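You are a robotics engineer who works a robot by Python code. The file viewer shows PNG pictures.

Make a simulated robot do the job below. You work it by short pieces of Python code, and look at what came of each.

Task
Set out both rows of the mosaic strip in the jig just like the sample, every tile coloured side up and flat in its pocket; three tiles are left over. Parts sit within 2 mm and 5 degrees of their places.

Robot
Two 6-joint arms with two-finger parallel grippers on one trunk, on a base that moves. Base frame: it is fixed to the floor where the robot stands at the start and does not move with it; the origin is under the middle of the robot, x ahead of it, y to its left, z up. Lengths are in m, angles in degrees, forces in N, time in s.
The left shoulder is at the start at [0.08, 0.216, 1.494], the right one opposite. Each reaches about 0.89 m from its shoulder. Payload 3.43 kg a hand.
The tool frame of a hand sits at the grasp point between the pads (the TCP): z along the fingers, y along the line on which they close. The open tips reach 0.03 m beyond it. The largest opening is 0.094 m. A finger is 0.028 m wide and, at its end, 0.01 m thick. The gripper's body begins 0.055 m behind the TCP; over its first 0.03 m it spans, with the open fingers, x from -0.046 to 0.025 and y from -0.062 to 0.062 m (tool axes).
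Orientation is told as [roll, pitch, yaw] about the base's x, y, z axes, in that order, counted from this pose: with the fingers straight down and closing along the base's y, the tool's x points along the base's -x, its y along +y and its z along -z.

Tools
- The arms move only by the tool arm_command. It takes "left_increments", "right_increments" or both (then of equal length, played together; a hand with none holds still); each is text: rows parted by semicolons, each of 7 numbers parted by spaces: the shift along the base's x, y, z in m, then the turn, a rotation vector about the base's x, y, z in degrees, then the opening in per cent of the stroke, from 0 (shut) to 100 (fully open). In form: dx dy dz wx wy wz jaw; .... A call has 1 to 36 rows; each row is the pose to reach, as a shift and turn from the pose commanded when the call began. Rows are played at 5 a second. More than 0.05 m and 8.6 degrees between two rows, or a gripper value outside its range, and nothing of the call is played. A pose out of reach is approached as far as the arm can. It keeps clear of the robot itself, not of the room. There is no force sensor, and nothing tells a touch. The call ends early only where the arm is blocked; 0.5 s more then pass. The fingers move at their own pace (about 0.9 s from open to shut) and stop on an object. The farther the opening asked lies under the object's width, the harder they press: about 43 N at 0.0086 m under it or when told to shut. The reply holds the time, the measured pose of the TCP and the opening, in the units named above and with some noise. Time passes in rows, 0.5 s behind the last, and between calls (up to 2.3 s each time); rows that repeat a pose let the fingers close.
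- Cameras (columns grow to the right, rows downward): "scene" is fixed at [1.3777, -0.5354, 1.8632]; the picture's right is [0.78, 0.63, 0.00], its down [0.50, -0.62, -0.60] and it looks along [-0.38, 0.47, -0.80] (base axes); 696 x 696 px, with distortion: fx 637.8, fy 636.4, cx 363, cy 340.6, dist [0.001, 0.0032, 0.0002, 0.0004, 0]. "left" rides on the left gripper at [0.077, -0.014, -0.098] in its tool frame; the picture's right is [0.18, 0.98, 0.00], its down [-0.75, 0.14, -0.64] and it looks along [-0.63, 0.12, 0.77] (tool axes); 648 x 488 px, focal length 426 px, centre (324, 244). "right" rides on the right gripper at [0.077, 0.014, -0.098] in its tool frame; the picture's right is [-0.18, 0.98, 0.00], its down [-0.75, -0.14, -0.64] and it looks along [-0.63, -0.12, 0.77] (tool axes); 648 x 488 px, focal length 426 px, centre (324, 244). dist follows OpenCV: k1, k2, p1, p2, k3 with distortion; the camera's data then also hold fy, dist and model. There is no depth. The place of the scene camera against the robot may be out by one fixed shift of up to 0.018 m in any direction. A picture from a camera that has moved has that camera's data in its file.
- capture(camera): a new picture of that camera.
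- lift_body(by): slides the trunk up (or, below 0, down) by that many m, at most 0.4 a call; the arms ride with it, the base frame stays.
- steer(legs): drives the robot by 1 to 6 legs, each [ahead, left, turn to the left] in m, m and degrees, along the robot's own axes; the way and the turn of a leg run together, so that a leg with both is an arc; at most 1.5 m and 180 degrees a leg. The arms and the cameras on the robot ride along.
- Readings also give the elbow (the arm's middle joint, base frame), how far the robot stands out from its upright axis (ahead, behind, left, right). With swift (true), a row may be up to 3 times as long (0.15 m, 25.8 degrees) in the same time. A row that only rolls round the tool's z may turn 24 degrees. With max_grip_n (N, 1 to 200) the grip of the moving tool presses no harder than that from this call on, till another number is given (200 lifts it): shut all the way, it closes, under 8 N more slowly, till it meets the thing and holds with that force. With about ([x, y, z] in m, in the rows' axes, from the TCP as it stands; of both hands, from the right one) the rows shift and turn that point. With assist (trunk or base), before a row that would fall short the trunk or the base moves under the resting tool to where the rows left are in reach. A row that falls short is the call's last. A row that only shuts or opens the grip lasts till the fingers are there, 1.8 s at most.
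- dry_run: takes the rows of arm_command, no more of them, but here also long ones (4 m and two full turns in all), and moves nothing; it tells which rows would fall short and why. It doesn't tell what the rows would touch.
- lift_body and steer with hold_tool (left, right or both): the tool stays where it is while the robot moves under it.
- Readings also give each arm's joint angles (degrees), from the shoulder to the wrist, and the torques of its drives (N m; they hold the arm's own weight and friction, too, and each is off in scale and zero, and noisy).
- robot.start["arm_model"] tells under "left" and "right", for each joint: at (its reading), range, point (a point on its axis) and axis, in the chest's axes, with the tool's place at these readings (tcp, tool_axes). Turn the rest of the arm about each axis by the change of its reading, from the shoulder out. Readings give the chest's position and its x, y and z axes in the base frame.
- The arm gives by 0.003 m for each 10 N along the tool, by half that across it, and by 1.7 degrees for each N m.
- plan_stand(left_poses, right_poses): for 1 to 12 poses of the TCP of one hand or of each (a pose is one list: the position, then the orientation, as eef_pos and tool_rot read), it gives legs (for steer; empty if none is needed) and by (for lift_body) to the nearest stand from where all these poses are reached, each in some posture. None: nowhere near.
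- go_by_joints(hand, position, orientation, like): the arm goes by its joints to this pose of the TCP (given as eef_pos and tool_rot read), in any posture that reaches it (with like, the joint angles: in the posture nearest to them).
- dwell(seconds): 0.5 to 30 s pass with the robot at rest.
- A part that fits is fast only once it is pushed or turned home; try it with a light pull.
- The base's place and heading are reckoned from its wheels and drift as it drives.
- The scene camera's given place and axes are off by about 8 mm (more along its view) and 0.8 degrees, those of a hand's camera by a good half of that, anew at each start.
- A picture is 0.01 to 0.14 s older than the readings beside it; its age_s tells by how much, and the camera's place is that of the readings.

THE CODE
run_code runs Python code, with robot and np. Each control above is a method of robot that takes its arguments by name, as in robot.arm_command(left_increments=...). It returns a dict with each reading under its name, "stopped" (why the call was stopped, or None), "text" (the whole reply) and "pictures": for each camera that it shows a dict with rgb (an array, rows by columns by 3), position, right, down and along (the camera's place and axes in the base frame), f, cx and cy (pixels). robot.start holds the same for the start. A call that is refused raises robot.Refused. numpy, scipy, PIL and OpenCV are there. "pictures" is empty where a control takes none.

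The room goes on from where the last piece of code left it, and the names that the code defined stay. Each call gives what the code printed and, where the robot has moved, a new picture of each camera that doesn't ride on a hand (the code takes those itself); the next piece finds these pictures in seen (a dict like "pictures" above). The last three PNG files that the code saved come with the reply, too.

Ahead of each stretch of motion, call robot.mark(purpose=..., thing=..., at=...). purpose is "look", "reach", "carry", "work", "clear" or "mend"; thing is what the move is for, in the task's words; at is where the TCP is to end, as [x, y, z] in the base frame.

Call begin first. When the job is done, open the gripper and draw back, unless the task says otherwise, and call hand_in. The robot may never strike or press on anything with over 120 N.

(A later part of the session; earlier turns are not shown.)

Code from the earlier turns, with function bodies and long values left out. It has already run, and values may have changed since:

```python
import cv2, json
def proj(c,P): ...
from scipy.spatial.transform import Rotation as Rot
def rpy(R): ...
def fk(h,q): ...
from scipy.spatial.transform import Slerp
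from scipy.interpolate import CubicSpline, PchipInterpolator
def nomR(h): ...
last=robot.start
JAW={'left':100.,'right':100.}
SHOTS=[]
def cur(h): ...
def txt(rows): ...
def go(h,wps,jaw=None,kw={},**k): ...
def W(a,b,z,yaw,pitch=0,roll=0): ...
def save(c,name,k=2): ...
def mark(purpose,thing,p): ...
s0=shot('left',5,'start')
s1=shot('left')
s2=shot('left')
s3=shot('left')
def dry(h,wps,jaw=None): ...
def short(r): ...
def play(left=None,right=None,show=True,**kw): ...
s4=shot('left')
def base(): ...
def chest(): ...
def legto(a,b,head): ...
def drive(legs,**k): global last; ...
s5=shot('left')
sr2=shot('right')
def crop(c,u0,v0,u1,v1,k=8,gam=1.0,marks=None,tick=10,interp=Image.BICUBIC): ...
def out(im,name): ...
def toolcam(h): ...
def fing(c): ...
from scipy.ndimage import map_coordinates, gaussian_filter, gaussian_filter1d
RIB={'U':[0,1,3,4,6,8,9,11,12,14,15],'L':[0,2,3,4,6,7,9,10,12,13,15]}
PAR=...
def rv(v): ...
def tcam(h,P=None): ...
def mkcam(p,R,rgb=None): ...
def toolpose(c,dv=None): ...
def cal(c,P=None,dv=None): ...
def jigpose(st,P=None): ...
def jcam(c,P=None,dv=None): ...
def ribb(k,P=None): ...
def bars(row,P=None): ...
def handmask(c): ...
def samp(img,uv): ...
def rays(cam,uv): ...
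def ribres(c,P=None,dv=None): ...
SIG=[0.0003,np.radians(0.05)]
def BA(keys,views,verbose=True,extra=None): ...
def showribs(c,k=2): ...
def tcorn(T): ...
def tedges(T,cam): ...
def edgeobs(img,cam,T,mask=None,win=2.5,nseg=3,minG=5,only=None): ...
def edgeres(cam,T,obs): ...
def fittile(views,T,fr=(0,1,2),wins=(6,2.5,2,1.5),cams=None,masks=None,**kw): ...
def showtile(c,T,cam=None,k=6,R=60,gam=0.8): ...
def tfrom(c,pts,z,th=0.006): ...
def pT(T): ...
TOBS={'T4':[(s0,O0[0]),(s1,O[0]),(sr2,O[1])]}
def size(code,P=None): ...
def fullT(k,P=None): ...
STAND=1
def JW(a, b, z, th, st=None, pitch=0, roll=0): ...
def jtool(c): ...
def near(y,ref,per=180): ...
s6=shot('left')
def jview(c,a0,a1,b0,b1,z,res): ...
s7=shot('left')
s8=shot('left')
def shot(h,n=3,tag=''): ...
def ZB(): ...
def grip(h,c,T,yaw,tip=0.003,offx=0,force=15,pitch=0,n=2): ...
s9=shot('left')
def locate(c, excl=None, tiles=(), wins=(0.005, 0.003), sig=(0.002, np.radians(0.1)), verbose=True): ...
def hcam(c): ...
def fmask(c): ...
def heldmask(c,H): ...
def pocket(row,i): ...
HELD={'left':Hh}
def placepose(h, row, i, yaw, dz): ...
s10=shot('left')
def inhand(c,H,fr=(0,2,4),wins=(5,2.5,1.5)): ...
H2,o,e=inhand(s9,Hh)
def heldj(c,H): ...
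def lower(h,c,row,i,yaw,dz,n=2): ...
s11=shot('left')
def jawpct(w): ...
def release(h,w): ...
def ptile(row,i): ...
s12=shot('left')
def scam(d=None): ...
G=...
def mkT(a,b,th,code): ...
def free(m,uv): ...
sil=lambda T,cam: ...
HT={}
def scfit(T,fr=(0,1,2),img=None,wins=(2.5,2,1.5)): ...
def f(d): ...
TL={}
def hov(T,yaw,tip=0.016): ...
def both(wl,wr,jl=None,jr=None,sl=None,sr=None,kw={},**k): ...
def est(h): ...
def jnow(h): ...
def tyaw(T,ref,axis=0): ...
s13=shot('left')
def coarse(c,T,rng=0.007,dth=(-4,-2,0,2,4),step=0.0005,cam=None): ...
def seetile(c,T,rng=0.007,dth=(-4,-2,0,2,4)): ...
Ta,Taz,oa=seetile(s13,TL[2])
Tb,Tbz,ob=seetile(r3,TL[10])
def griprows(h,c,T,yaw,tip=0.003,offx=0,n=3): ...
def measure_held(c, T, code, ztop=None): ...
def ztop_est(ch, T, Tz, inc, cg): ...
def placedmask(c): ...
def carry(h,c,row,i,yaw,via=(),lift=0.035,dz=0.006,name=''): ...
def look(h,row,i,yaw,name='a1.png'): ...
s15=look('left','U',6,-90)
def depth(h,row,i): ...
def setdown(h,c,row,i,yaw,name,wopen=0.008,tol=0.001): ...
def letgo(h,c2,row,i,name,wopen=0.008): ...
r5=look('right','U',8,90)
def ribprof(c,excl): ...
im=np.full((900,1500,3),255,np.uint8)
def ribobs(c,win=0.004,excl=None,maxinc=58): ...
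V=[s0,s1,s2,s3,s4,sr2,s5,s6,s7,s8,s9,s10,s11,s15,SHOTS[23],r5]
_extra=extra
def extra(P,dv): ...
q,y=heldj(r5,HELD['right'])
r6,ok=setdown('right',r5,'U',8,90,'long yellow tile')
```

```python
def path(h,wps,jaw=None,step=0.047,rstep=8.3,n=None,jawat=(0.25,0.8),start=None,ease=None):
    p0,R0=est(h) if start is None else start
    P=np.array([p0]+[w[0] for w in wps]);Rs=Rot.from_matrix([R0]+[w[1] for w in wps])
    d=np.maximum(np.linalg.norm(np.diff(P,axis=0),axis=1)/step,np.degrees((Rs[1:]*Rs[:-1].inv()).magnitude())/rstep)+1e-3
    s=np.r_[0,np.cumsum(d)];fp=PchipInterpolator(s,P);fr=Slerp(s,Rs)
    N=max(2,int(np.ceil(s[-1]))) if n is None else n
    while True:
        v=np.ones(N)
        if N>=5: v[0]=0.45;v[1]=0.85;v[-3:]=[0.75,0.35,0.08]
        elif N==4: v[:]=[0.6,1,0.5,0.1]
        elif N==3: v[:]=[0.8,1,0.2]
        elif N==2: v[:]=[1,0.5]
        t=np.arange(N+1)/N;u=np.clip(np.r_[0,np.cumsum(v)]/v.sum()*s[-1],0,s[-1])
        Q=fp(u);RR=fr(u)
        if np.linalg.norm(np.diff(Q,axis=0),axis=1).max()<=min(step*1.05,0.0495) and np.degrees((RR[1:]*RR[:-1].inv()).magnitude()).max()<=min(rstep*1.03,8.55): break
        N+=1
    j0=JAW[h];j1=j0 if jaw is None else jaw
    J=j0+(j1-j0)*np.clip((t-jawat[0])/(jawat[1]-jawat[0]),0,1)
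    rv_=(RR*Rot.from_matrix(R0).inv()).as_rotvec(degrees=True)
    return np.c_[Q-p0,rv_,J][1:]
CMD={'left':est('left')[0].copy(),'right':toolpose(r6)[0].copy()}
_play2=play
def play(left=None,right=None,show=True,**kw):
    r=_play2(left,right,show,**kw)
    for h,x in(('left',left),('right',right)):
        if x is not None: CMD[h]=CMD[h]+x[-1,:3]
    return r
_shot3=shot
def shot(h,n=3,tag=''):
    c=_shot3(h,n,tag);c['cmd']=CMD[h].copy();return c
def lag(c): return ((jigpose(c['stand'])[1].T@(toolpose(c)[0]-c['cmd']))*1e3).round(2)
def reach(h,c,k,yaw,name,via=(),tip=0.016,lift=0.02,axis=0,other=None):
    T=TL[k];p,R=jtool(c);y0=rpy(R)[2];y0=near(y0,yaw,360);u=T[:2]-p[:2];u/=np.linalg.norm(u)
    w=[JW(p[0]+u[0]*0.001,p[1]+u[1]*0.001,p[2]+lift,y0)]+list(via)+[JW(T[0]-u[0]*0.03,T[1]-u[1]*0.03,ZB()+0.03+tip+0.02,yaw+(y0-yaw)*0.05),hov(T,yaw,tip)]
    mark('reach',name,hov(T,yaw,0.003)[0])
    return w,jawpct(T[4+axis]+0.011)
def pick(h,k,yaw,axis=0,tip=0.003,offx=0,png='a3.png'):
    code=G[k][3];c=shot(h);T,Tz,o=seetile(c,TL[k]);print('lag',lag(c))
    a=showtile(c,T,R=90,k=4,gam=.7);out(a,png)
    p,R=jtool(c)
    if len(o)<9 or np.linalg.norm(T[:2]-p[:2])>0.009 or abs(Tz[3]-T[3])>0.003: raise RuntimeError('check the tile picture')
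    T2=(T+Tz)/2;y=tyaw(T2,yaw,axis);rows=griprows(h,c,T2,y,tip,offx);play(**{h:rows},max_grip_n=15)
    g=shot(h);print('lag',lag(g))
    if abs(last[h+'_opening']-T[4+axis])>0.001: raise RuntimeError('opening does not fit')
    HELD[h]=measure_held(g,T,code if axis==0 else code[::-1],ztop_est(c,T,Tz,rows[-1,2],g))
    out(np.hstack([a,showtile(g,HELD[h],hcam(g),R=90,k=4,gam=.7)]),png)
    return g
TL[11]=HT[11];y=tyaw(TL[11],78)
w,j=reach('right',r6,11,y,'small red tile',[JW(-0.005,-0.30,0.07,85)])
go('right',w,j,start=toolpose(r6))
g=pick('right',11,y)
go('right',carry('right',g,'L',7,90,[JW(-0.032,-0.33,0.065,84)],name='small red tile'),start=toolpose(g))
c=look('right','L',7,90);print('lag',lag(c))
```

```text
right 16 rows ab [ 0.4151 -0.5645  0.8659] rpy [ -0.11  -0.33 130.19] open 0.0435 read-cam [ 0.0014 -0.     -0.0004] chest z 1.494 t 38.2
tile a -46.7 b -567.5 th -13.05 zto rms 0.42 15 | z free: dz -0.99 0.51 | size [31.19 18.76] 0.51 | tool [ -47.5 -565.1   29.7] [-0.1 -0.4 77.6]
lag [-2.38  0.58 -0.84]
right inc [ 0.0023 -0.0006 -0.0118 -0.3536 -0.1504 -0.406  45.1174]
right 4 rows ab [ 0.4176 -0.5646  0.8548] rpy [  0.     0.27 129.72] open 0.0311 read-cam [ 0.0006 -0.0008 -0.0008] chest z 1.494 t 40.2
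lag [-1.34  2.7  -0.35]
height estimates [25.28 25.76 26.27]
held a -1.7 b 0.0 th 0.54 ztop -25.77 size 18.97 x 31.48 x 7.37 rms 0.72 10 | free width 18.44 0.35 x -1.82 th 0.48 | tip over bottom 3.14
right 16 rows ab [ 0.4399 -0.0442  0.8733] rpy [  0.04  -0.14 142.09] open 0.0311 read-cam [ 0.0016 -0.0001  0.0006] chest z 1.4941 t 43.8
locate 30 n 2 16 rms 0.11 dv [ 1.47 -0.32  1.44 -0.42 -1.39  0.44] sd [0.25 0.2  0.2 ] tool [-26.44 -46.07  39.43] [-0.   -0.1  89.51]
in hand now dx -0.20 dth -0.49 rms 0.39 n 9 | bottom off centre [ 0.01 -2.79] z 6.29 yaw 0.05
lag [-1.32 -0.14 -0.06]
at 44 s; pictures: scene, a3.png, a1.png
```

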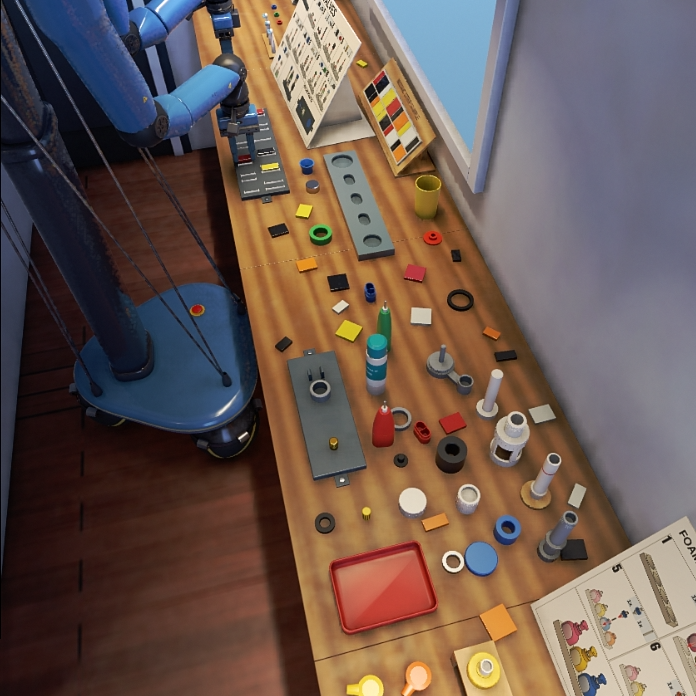

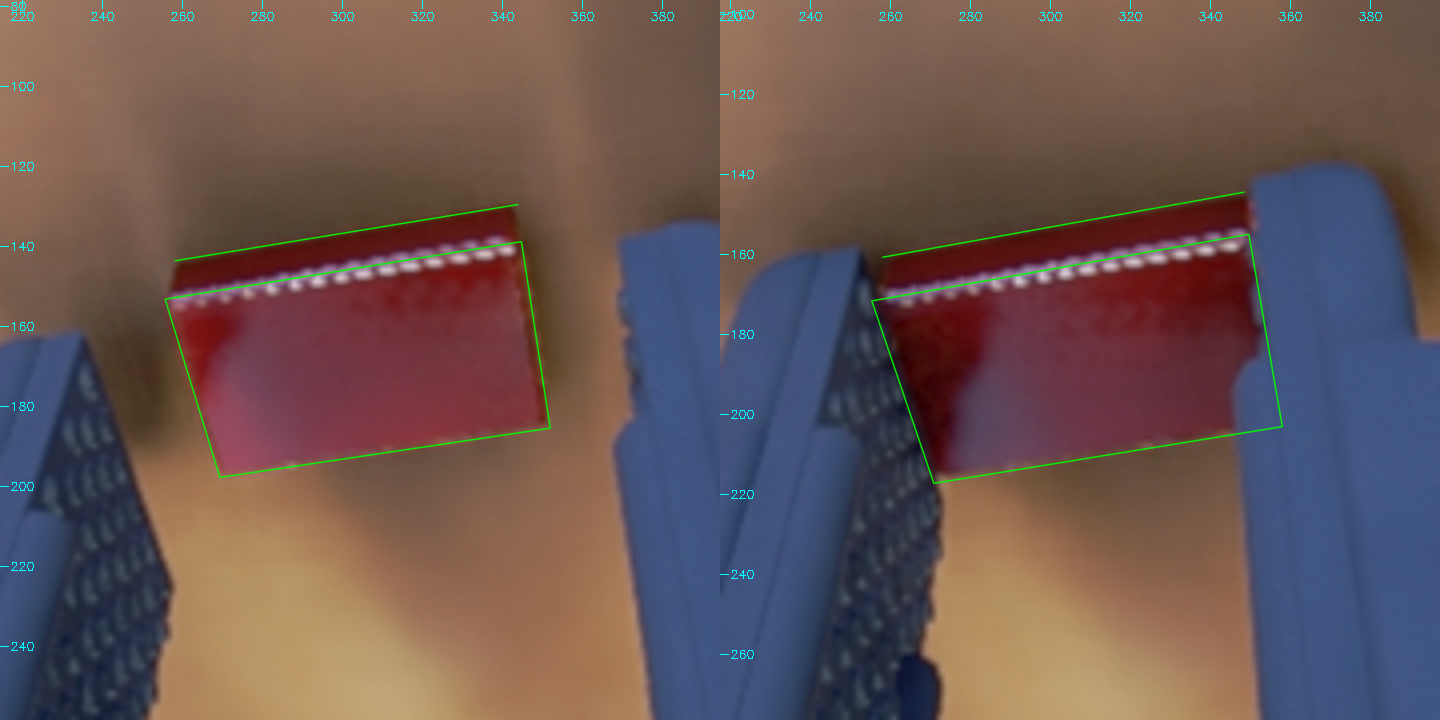

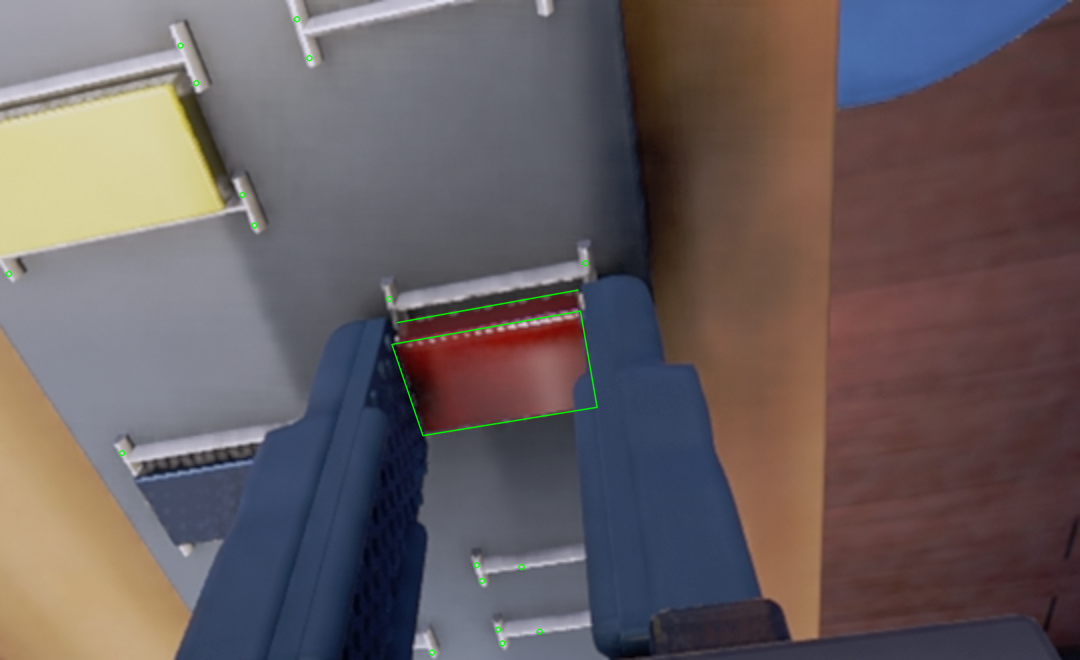

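```python
LH=[0.0045]
def ribobs(c,win=0.004,excl=None,maxinc=58):
    cam=jcam(c);g=c['rgb'].astype(float).mean(2);m=handmask(c)
    if excl is not None: c['excl']=excl
    if 'excl' in c: m=m|c['excl']
    obs=[];w=win*0.6;t=np.arange(-w,w+0.0005+1e-9,0.00005) if win>0.0031 else np.arange(-0.0009,0.0015,0.00005);C=cam['position']
    def meas(ctr,along,across,half,end=False):
        tn=(ctr-C)@across/C[2];across=across*(1 if tn>=0 else -1);tn=abs(tn)
        Pn=ctr+np.linspace(-half,half,21)[:,None,None]*along+t[None,:,None]*across
        if ((Pn[0,0]-C)@cam['along'])<0.02: return None
        uv=proj(cam,Pn)
        if not free(m,uv): return None
        pr=gaussian_filter1d(samp(g,uv).mean(0),1.5);gr=-gaussian_filter1d(pr,2.5,order=1,mode='nearest')
        if tn>=0.24 or end:
            j=gr.argmax()
            if j<6 or j>len(t)-7: return None
            if pr[max(0,j-14):j].max()-pr[j:j+14].min()<25: return None
            k=np.arange(max(0,j-8),min(j+9,len(t)));wt=np.clip(gr[k]-0.6*gr[j],0,None)
            x=(t[k]*wt).sum()/wt.sum()-0.0005
        else:
            i=pr.argmax();bg=pr.min()
            if pr[i]-bg<25: return None
            th=bg+0.75*(pr[i]-bg);l=i;r=i
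            while l>0 and pr[l]>th:l-=1
            while r<len(t)-1 and pr[r]>th:r+=1
            if l==0 or r==len(t)-1 or t[r]-t[l]>0.0013: return None
            x=(t[l]+t[r])/2
        return proj(cam,ctr+across*x),tn
    A=np.array([1.,0,0]);B=np.array([0,1.,0])
    for row in 'UL':
        a0,a1=bars(row)
        for k in RIB[row]:
            b=ribb(k)
            if np.degrees(np.arctan2(np.hypot(C[0]-a0,C[1]-b),C[2]))>maxinc: continue
            for f in (0.28,0.72):
                r=meas(np.array([a0+(a1-a0)*f,b,0]),A,B,(a1-a0)*0.16)
                if r: obs.append(('s',row,k,f,r[0],r[1]))
            for e,a in enumerate((a0,a1)):
                for s in(-1,1):
                    r=meas(np.array([a,b+s*0.0026,0]),B,A,0.0008)
                    if r: obs.append(('b',row,k,e,r[0],r[1]))
                s=np.sign(b-C[1]);dk=-s*(LH[0]-0.0005)/PAR['jig'][0]
                if abs(b-C[1])>0.015:
                    r=meas(np.array([a,ribb(k+dk),0]),A,B,0.00025,True)
                    if r: obs.append(('s',row,k+dk,-1,r[0],r[1]))
    c['rib']=obs;return obs
def heldmask(c,H):
    m=np.zeros((488,648),np.uint8);q=proj(hcam(c),np.vstack(tcorn(H)));cv2.fillConvexPoly(m,cv2.convexHull(np.round(q).astype(np.int32)),1)
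    return m>0
for x in (s10,s15,r5,s2,sr2):
    ribobs(x,0.004);r=ribres(x);e=np.array([o[3]==-1 for o in x['rib']]);sg=np.array([np.sign(ribb(o[2])-jcam(x)['position'][1]) for o in x['rib']])
    print(x['id'],e.sum(),(r*sg)[e].mean().round(2),(r*sg)[e].std().round(2),r[~e].std().round(2))
locate(c,heldmask(c,HELD['right'])|placedmask(c),wins=(0.005,0.004,0.003));print(ribres(c).round(2))
q,y=heldj(c,HELD['right']);print((q[:2]-pocket('L',7))*1e3,q[2]*1e3,y)
```

```text
15 6 0.62 0.22 0.08
22 8 0.4 0.15 0.13
25 7 0.53 0.38 0.12
3 23 -0.06 0.28 0.11
8 19 -0.1 0.32 0.11
locate 30 n 11 14 rms 0.15 dv [ 0.79  0.22  1.1  -1.39 -5.74 -1.16] sd [0.06 0.06 0.13] tool [-26.43 -45.2   39.09] [-0.11  0.13 89.42]
[-0.07  0.33 -0.19  0.03 -0.04 -0.03  0.2  -0.15  0.07 -0.01  0.07  0.    0.13 -0.22  0.2   0.09  0.05 -0.05 -0.07  0.3  -0.23 -0.08  0.06  0.05 -0.25]
[ 0.0858 -2.0512] 5.950247744954278 89.95484867768914
at 44 s; pictures: none, as the robot has not moved
```

```python
LH[0]=0.00463
V+= [SHOTS[26],SHOTS[27],c]
for it in range(2):
    for x in V:
        if x.get('rib'):
            ribobs(x,0.003)
            if x['pt'][2]>0.93: x['rib']=[o for o in x['rib'] if o[3]!=-1]
    BA(['HEl','HEr','fw','jig','J0','J1','T4','T1','T2','TS'],V,it==1,extra=extra)
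locate(c,wins=(0.003,));HELD['right']=measure_held(c,TL[11],'LN',HELD['right'][3])
q,y=heldj(c,HELD['right']);print((q[:2]-pocket('L',7))*1e3,q[2]*1e3,y)
```

```text
HEl [-2.11  1.33  4.71  3.9   0.08  2.65] +- [0.25 0.17 0.37 0.92 0.93 0.94]
HEr [-0.05  5.38 -0.02 -1.53  6.84  0.29] +- [0.28 0.21 0.43 1.24 1.17 1.01]
fw [13.75  0.93] +- [0.07 0.11]
jig [ 22.46   8.99  54.01  -8.99 -43.91  -0.  ] +- [0.03 0.02 0.08 0.02 0.06 0.01]
J0 [463.89   8.01 835.6    0.39   0.2    1.61] +- [0.43 0.45 0.57 0.86 0.98 1.18]
J1 [467.69  -0.34 835.35  -0.45   0.95  -8.83] +- [0.24 0.27 0.44 0.68 0.81 0.9 ]
T4 [  85.21 -260.57 1099.08] +- [0.19 0.34 6.07]
T1 [ -53.36  216.19 2518.12] +- [0.16 0.29 4.94]
T2 [  62.27  253.13 4264.59] +- [0.2  0.32 4.09]
TS [-8.1   7.36  3.49] +- [0.22 0.14 0.08]
finger rms 0.6
0 left 0 rms px None [ 0.47 -0.09 -0.23  0.19 -0.13  0.13]
2 left 35 rms px 0.15 [ 0.56 -0.39  1.09  0.08 -0.19  0.36]
3 left 59 rms px 0.12 [-0.3  -0.45 -0.5  -0.36 -0.07 -1.03]
4 left 59 rms px 0.13 [-0.84  0.94 -0.25  0.16 -0.06 -0.06]
5 left 13 rms px 0.09 [ 0.05  0.08 -0.28 -0.07 -0.25  0.62]
8 right 44 rms px 0.16 [-0.63  0.02 -0.15  1.02  2.28  0.62]
7 left 0 rms px None [ 0.36  0.71  0.26  0.34 -0.23 -0.05]
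9 left 0 rms px None [-0.63 -0.01 -0.9   0.05  0.15  0.24]
11 left 0 rms px None [-0.04  0.14 -0.14 -0.44  0.1   0.14]
13 left 14 rms px 0.16 [-0.75  0.09  0.39  0.42 -0.28 -0.64]
14 left 12 rms px 0.16 [ 0.71  0.49 -0.42 -0.13  0.2  -0.22]
15 left 25 rms px 0.14 [-0.1  -0.22 -0.63  0.36 -0.46  0.72]
16 left 21 rms px 0.11 [-0.89 -0.66 -0.04  0.23  0.34  0.4 ]
22 left 31 rms px 0.14 [ 0.73 -0.68 -0.84  0.03  0.54 -0.48]
23 left 28 rms px 0.16 [ 0.22 -0.27 -0.12 -0.12 -0.13  0.31]
25 right 31 rms px 0.15 [0.42 0.19 0.65 0.38 0.13 0.27]
18 left 10 rms px 0.33 [-0.07 -0.3   0.28  0.56  0.69 -0.12]
26 right 31 rms px 0.18 [-0.13  0.32  1.24 -0.25 -0.17 -1.16]
27 right 32 rms px 0.35 [-0.01 -0.13  0.21 -0.23 -0.83  0.  ]
30 right 25 rms px 0.18 [ 0.74  0.27  0.63 -0.15 -1.31 -0.12]
locate 30 n 11 14 rms 0.17 dv [ 0.71  0.26  0.68 -0.54 -2.03 -0.43] sd [0.06 0.06 0.12] tool [-26.36 -45.12  38.87] [-0.06 -0.05 89.47]
held a -1.9 b 0.0 th 0.04 ztop -25.77 size 18.98 x 31.44 x 7.36 rms 0.38 9 | free width 18.8 0.31 x -1.91 th -0.07 | tip over bottom 3.13
[ 0.1051 -2.0494] 5.73431735435477 89.51097477677243
at 44 s; pictures: none, as the robot has not moved
```

```python
def locate(c,excl=None,tiles=(),wins=(0.005,0.004,0.003),sig=(0.002,np.radians(0.1)),verbose=True,_old=locate):
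    return _old(c,excl,tiles,wins,sig,verbose)
c,ok=setdown('right',c,'L',7,90,'small red tile');print(lag(SHOTS[-2]),lag(c))
```

```text
inc [-0.0017  0.0012 -0.0083 -0.0843 -0.0025  0.4891  0.    ]
right 2 rows ab [ 0.4412 -0.0436  0.8663] rpy [  0.02  -0.   142.54] open 0.0311 read-cam [ 0.0004 -0.0012  0.0008] chest z 1.4947 t 44.4
locate 31 n 8 9 rms 0.12 dv [-0.28 -0.11  0.52 -0.4  -1.08  0.15] sd [0.05 0.06 0.14] tool [-26.77 -43.91  31.82] [-0.06  0.04 89.96]
in hand now dx 0.11 dth 0.05 rms 0.47 n 10 | bottom off centre [-0.29 -0.88] z -1.32 yaw -0.0
right 1 rows ab [ 0.4412 -0.042   0.8648] rpy [  0.06  -0.   142.63] open 0.0391 read-cam [0.0001 0.0003 0.    ] chest z 1.4949 t 45.4
locate 32 n 9 13 rms 0.19 dv [-0.17  0.    0.88 -0.91 -2.69 -1.08] sd [0.06 0.07 0.11] tool [-26.09 -41.75  30.27] [-0.05  0.13 89.97]
set: off [-0.38  0.26] 1.04 rms 0.15 5
[-1.65 -0.04  0.46] [-0.97  2.12 -1.08]
at 45 s; pictures: scene, a1.png, a2.png
```

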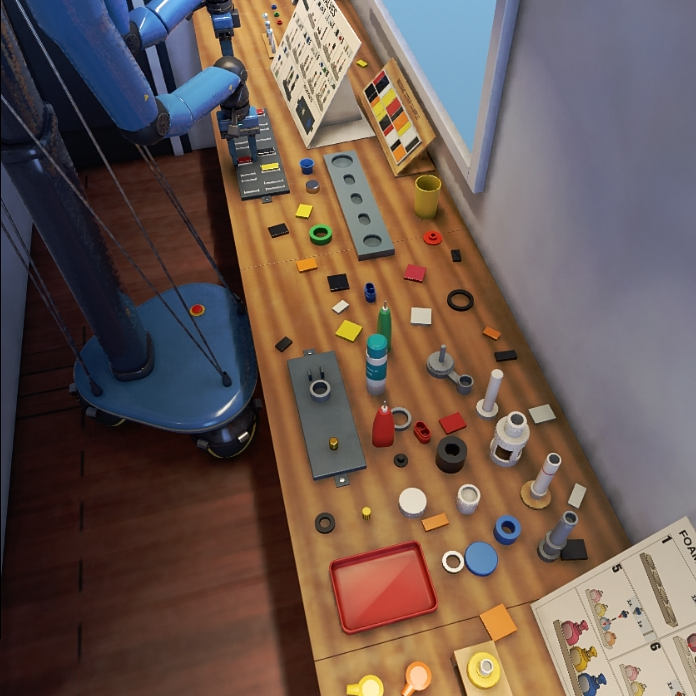

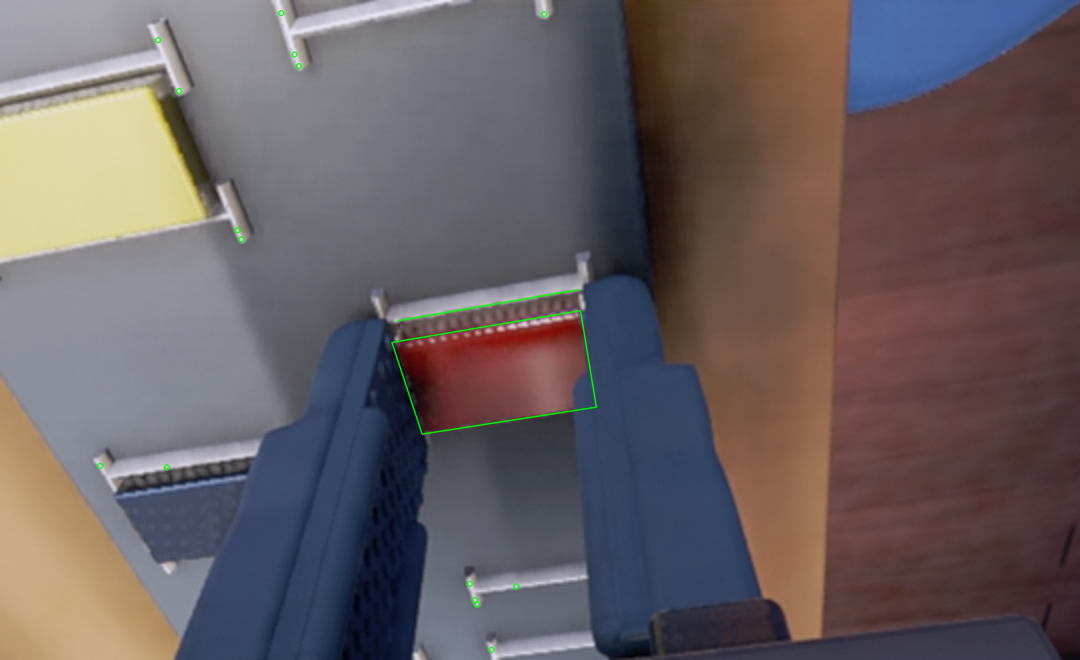

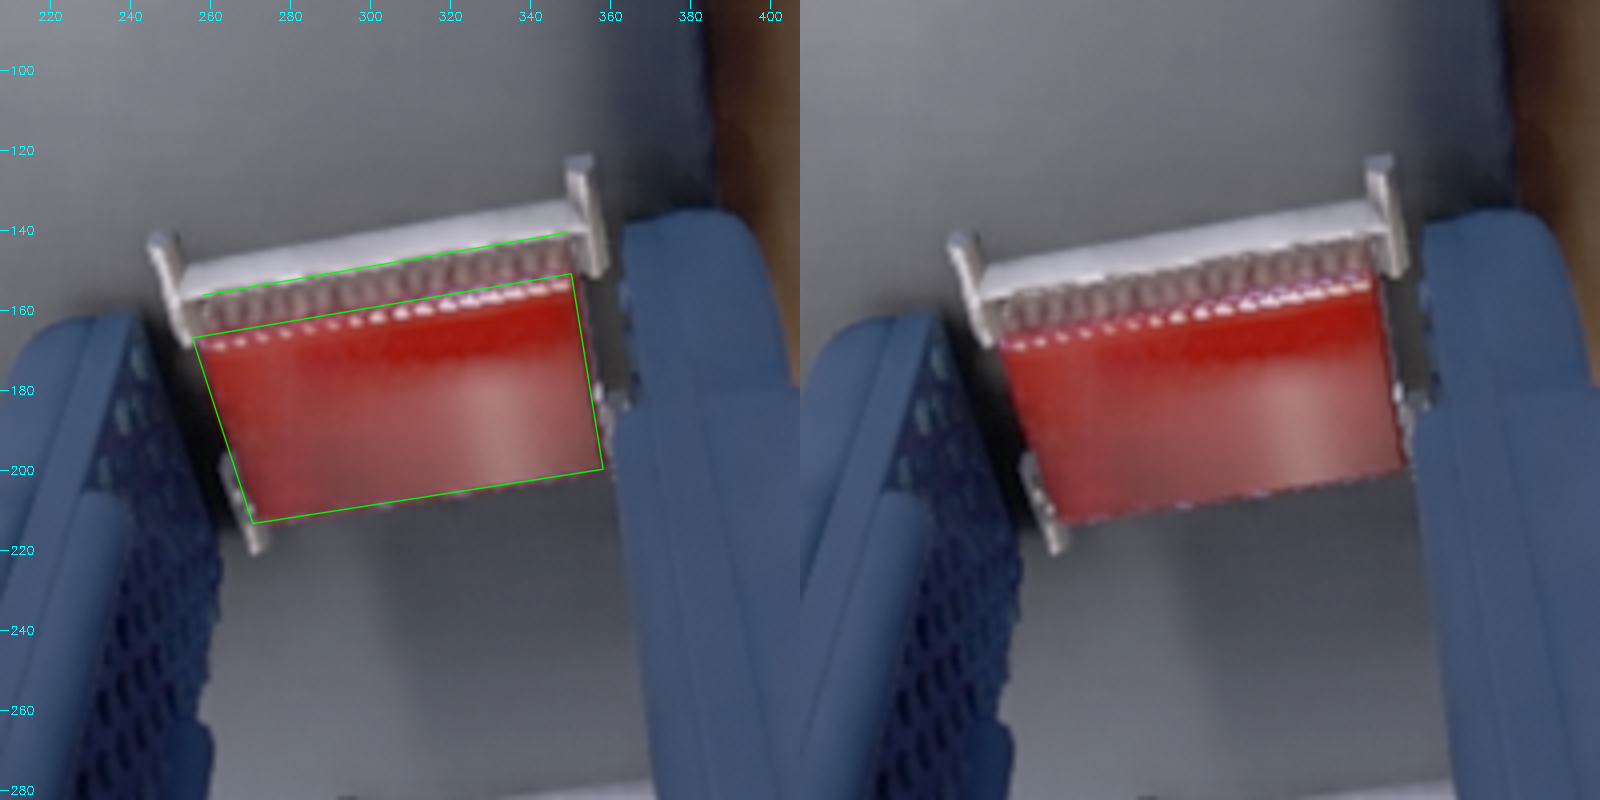

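```python
TL[12]=HT[12].copy();TL[12][:2]+=[-0.0015,-0.001];y=tyaw(TL[12],-54)
w,j=reach('right',c,12,y,'small black tile',[JW(-0.01,-0.34,0.07,20)])
go('right',w,j,start=toolpose(c))
g=pick('right',12,y)
go('right',carry('right',g,'L',9,-90,[JW(-0.022,-0.38,0.065,-72)],name='small black tile'),start=toolpose(g))
c=look('right','L',9,-90);print('lag',lag(c))
```

```text
right 20 rows ab [ 0.4306 -0.6439  0.866 ] rpy [-0.08 -0.17 -1.72] open 0.0423 read-cam [ 0.0012 -0.0003  0.0009] chest z 1.4949 t 49.7
tile a -31.3 b -642.4 th 35.38 ztop rms 0.59 16 | z free: dz 0.28 0.59 | size [31.78 18.69] 0.37 | tool [ -31.2 -644.4   30.7] [ -0.   -0.2 -54.3]
lag [ 0.01  1.03 -0.87]
right inc [-0.0017  0.0012 -0.0121  0.0288  0.1801 -0.3344 45.1174]
right 4 rows ab [ 0.4301 -0.6412  0.8522] rpy [-0.18 -0.05 -2.11] open 0.0311 read-cam [ 0.0004 -0.0004  0.0012] chest z 1.4949 t 51.8
lag [-0.65  1.91 -2.35]
height estimates [25.91 24.43 25.63]
held a 2.1 b 0.0 th 0.37 ztop -25.33 size 18.98 x 31.44 x 7.36 rms 0.32 10 | free width 18.74 0.15 x 2.03 th 0.42 | tip over bottom 2.69
right 17 rows ab [ 0.4386 -0.1087  0.8741] rpy [  0.27   0.12 -37.69] open 0.0311 read-cam [-0.0001 -0.002   0.0019] chest z 1.4949 t 55.6
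locate 35 n 14 12 rms 0.26 dv [ 0.81 -0.47  0.23  1.32 -0.77  1.06] sd [0.05 0.06 0.11] tool [ -28.91 -110.18   39.83] [  0.41   0.16 -90.22]
in hand now dx 0.42 dth -0.09 rms 0.31 n 5 | bottom off centre [-2.23  0.17] z 7.14 yaw 0.14
lag [-3.12  1.98 -1.21]
at 56 s; pictures: scene, a3.png, a1.png
```

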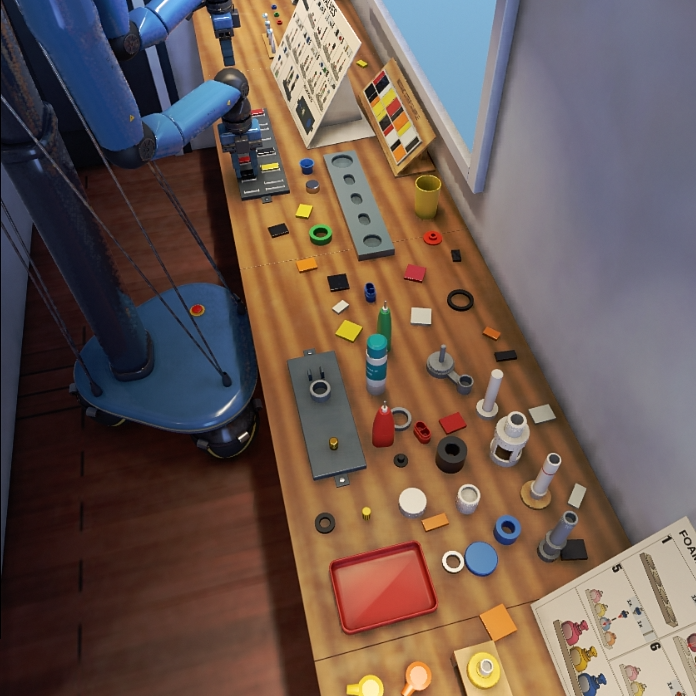

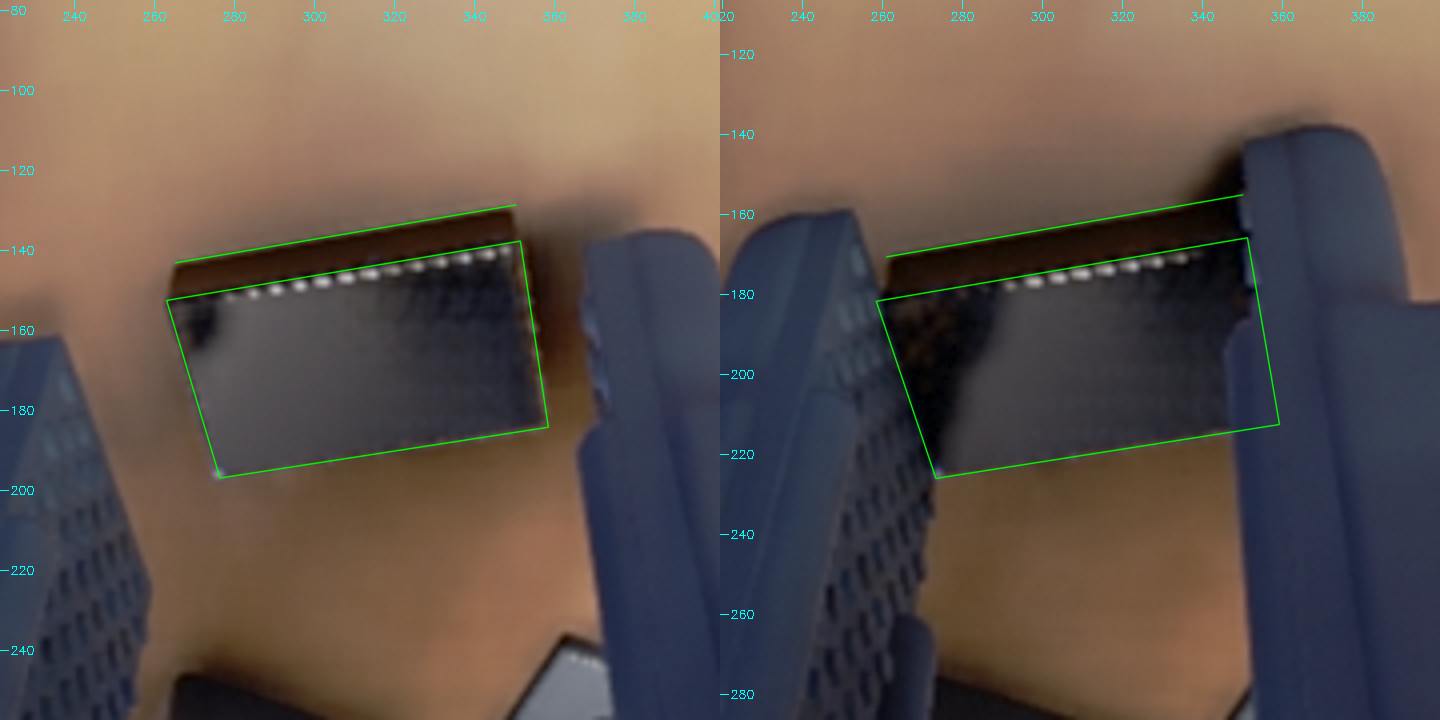

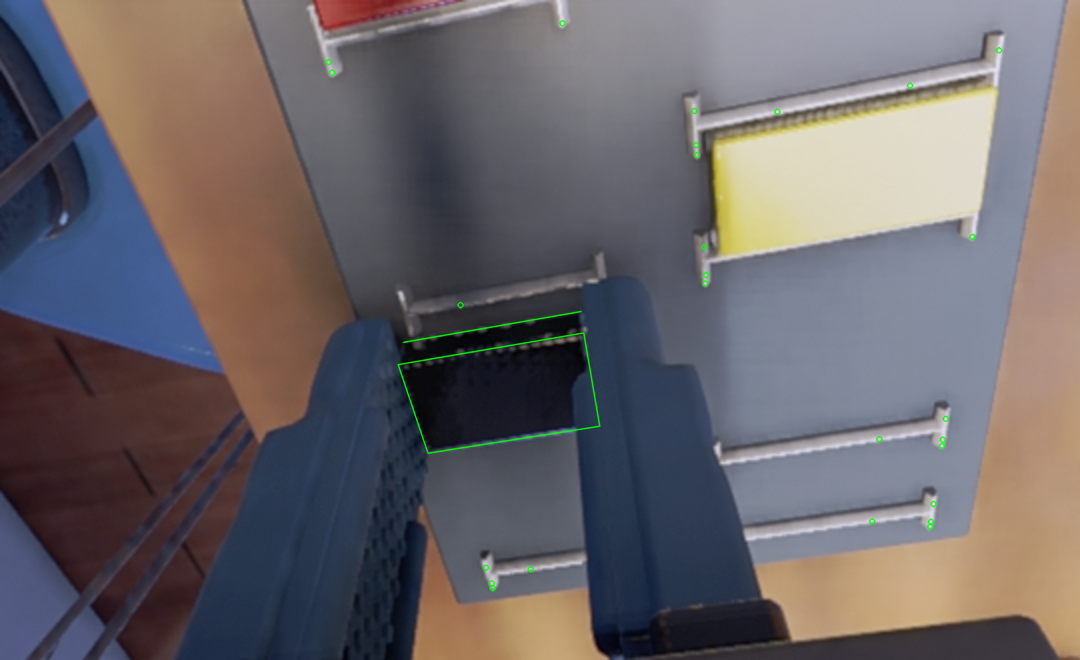

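```python
def dwell(s):
    global last
    last=robot.dwell(seconds=s)
dwell(0.7)
c=look('right','L',9,-90);print('lag',lag(c),last['clock'])
```

```text
locate 36 n 14 12 rms 0.26 dv [ 0.95 -0.49  0.16  0.51  0.63  1.59] sd [0.06 0.07 0.12] tool [ -28.5  -110.32   39.97] [  0.34   0.27 -90.18]
in hand now dx 0.45 dth 0.39 rms 0.20 n 5 | bottom off centre [-1.86  0.09] z 7.27 yaw 0.19
lag [-2.71  1.84 -1.07] 56.3
at 56 s; pictures: scene, a1.png
```

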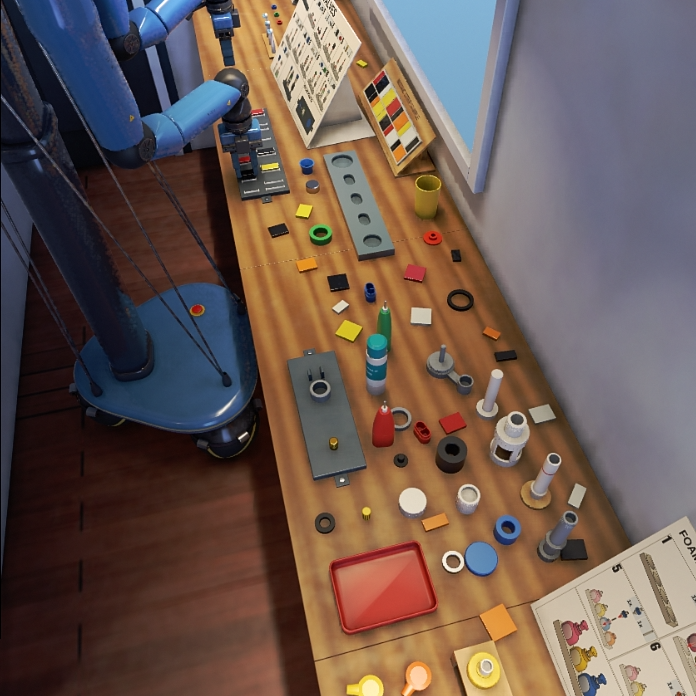

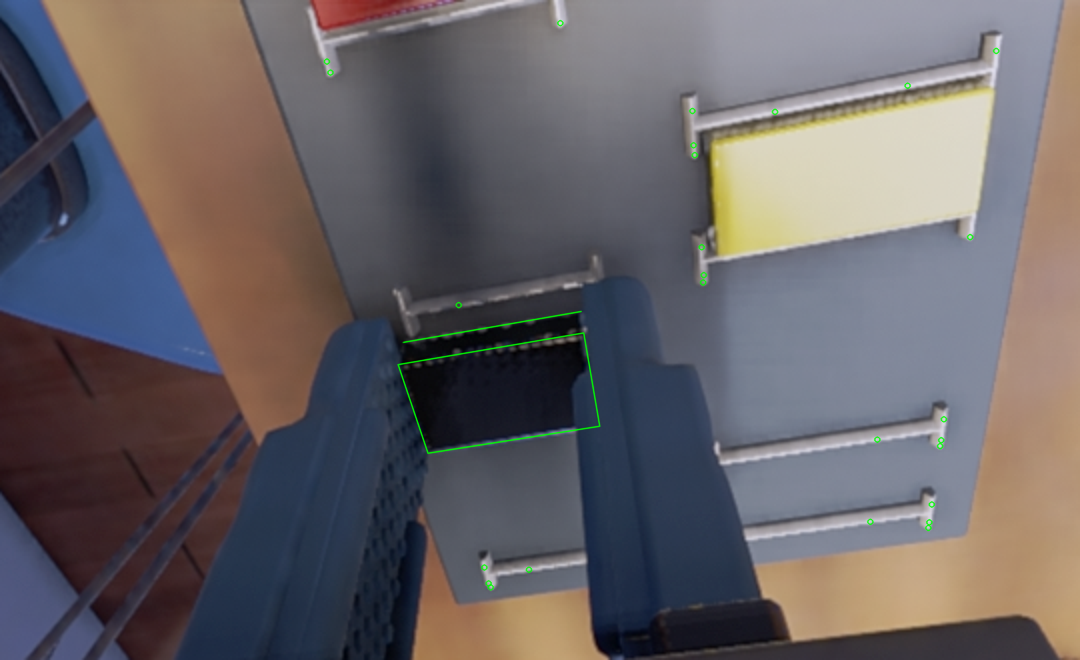

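```python
SET={'right':np.array([-1.0,2.2,-1.3])*1e-3,'left':None}
def lower(h,c,row,i,yaw,dz,n=3):
    rows=path(h,[placepose(h,row,i,yaw,dz)],start=toolpose(c),n=n)
    if SET[h] is not None:
        e=np.clip(0.3*(lag(c)*1e-3-SET[h]),-0.0006,0.0006);e[2]=0;rows[-1,:3]+=jigpose(STAND)[1]@e
    rows[:,:2]=rows[-1,:2];rows[:,3:6]=rows[-1,3:6];rows[:,2]=rows[-1,2]*np.array([0.35,0.85,1])
    print('inc',rows[-1]);return rows
c,ok=setdown('right',c,'L',9,-90,'small black tile');print(lag(SHOTS[-2]),lag(c))
```

```text
inc [ 0.001   0.0012 -0.0096 -0.436  -0.0053 -0.1898  0.    ]
right 3 rows ab [ 0.441  -0.1102  0.866 ] rpy [  0.09  -0.19 -37.65] open 0.0311 read-cam [ 0.0008 -0.0005  0.0012] chest z 1.4949 t 57.0
locate 37 n 13 12 rms 0.3 dv [-0.97 -0.53  0.62  0.19 -1.47  0.82] sd [0.05 0.05 0.11] tool [ -26.73 -110.11   31.82] [  0.2   -0.23 -90.2 ]
in hand now dx -0.70 dth 0.27 rms 0.52 n 10 | bottom off centre [-0.17  0.02] z -0.86 yaw 0.17
right 1 rows ab [ 0.4411 -0.1102  0.8659] rpy [  0.1   -0.18 -37.66] open 0.0394 read-cam [ 0.0007 -0.0004  0.0012] chest z 1.4949 t 57.8
locate 38 n 13 11 rms 0.21 dv [-0.92 -0.53  0.63  1.29 -0.39  0.87] sd [0.05 0.05 0.09] tool [ -26.54 -110.08   31.71] [  0.23  -0.12 -90.2 ]
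set: off [0.06 0.77] 0.36 rms 0.01 6
[-2.49  2.1   0.34] [-2.31  2.13  0.23]
at 58 s; pictures: scene, a1.png, a2.png
```

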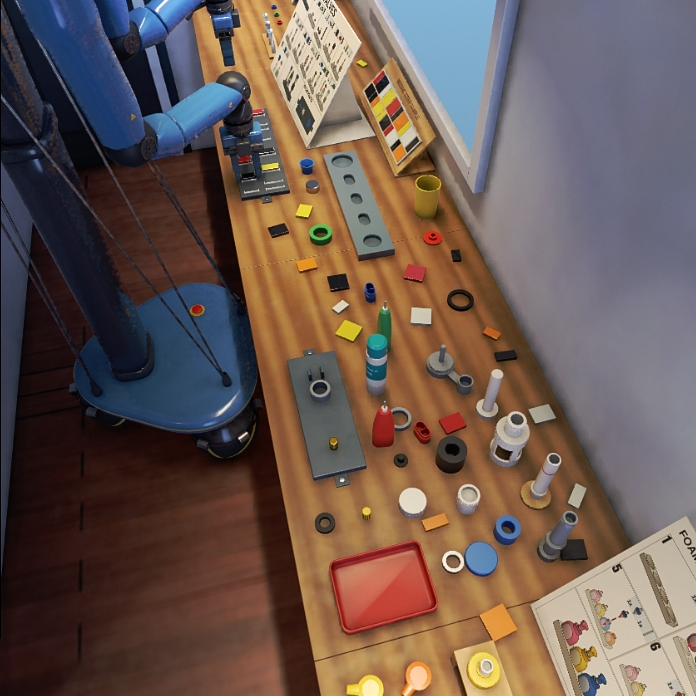

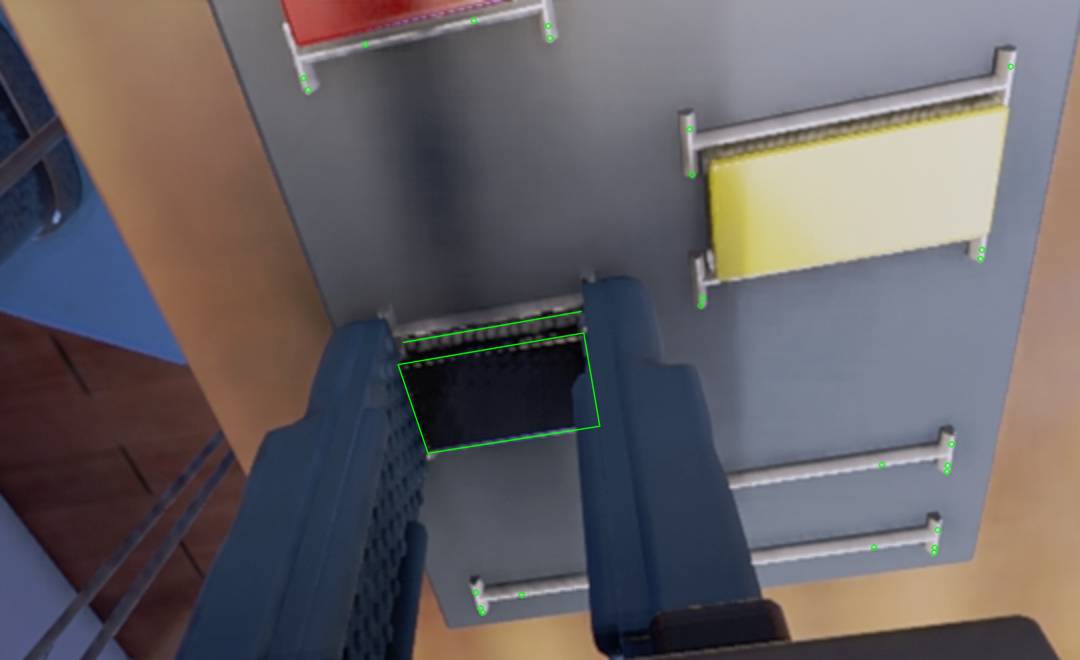

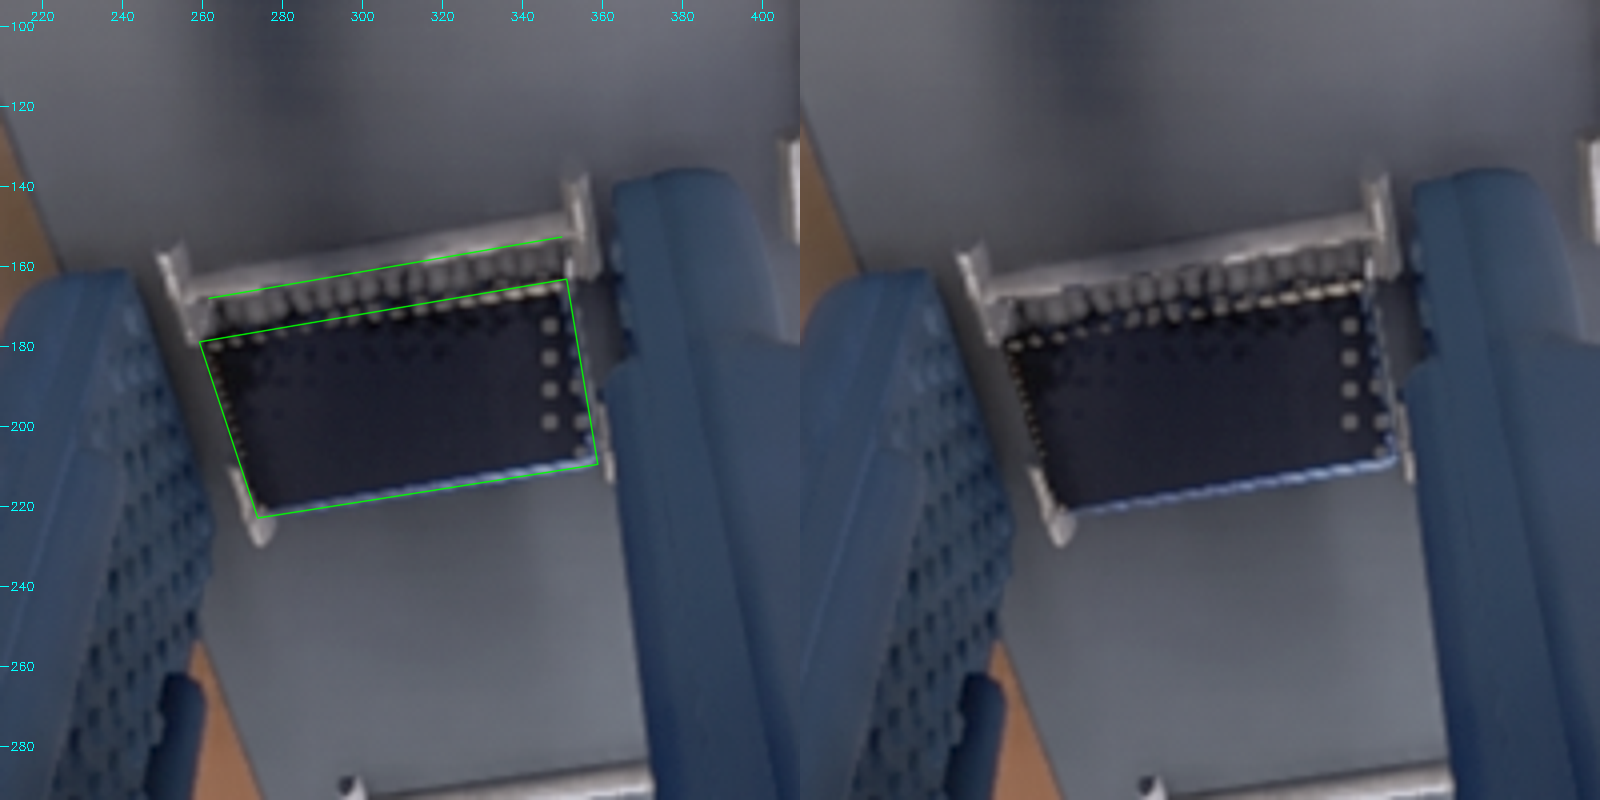

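```python
def depth(h,row,i):
    H=HELD[h];tb=-0.03-(H[3]-H[6]);k=RIB[row]
    return -0.003 if k[i]-k[i-1]==2 else max(-0.003,-(tb+0.0001))
TL[6][:3]=[0.0545,-0.4375,np.radians(4.7)];y=tyaw(TL[6],5,1)
w,j=reach('right',c,6,y,'wide orange tile',[JW(0.015,-0.28,0.065,-42)],axis=1)
go('right',w,j,start=toolpose(c))
g=pick('right',6,y,axis=1)
go('right',carry('right',g,'L',10,90,[JW(0.012,-0.29,0.06,48)],name='wide orange tile'),start=toolpose(g))
c=look('right','L',10,90);print('lag',lag(c))
```

```text
right 15 rows ab [ 0.5181 -0.4374  0.8648] rpy [-0.48  0.07 56.99] open 0.0425 read-cam [ 0.0019 -0.0009  0.0019] chest z 1.4949 t 61.3
tile a 55.5 b -438.0 th 3.62 ztop - rms 0.58 14 | z free: dz -1.95 0.29 | size [40.82 30.96] 0.29 | tool [  54.4 -437.6   30.3] [-0.5  0.   4.4]
lag [-2.38  2.03 -0.04]
right inc [ 0.0014  0.0008 -0.0128  0.263   0.3699 -0.2961 45.1174]
right 4 rows ab [ 0.5208 -0.4386  0.8521] rpy [ 0.02 -0.1  56.51] open 0.0314 read-cam [-0.     -0.0017  0.0013] chest z 1.4949 t 63.9
lag [-2.05  1.98 -0.27]
height estimates [24.8  24.57 26.75]
held a -0.5 b 0.0 th 0.17 ztop -25.37 size 41.44 x 31.44 x 7.36 rms 0.41 9 | free width 41.32 0.35 x -0.54 th 0.3 | tip over bottom 2.74
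right 13 rows ab [ 0.4423 -0.1459  0.8718] rpy [ -0.01   0.15 142.85] open 0.0314 read-cam [-0.0001  0.0008  0.002 ] chest z 1.4949 t 67.0
locate 41 n 11 9 rms 0.15 dv [ 0.41 -0.58  0.44  1.3   0.47  0.29] sd [0.07 0.07 0.15] tool [ -24.02 -146.23   37.79] [-0.11  0.06 90.28]
in hand now dx -0.05 dth 0.11 rms 0.35 n 9 | bottom off centre [ 2.49 -0.77] z 5.06 yaw 0.45
lag [ 0.38  1.25 -1.21]
at 67 s; pictures: scene, a3.png, a1.png
```

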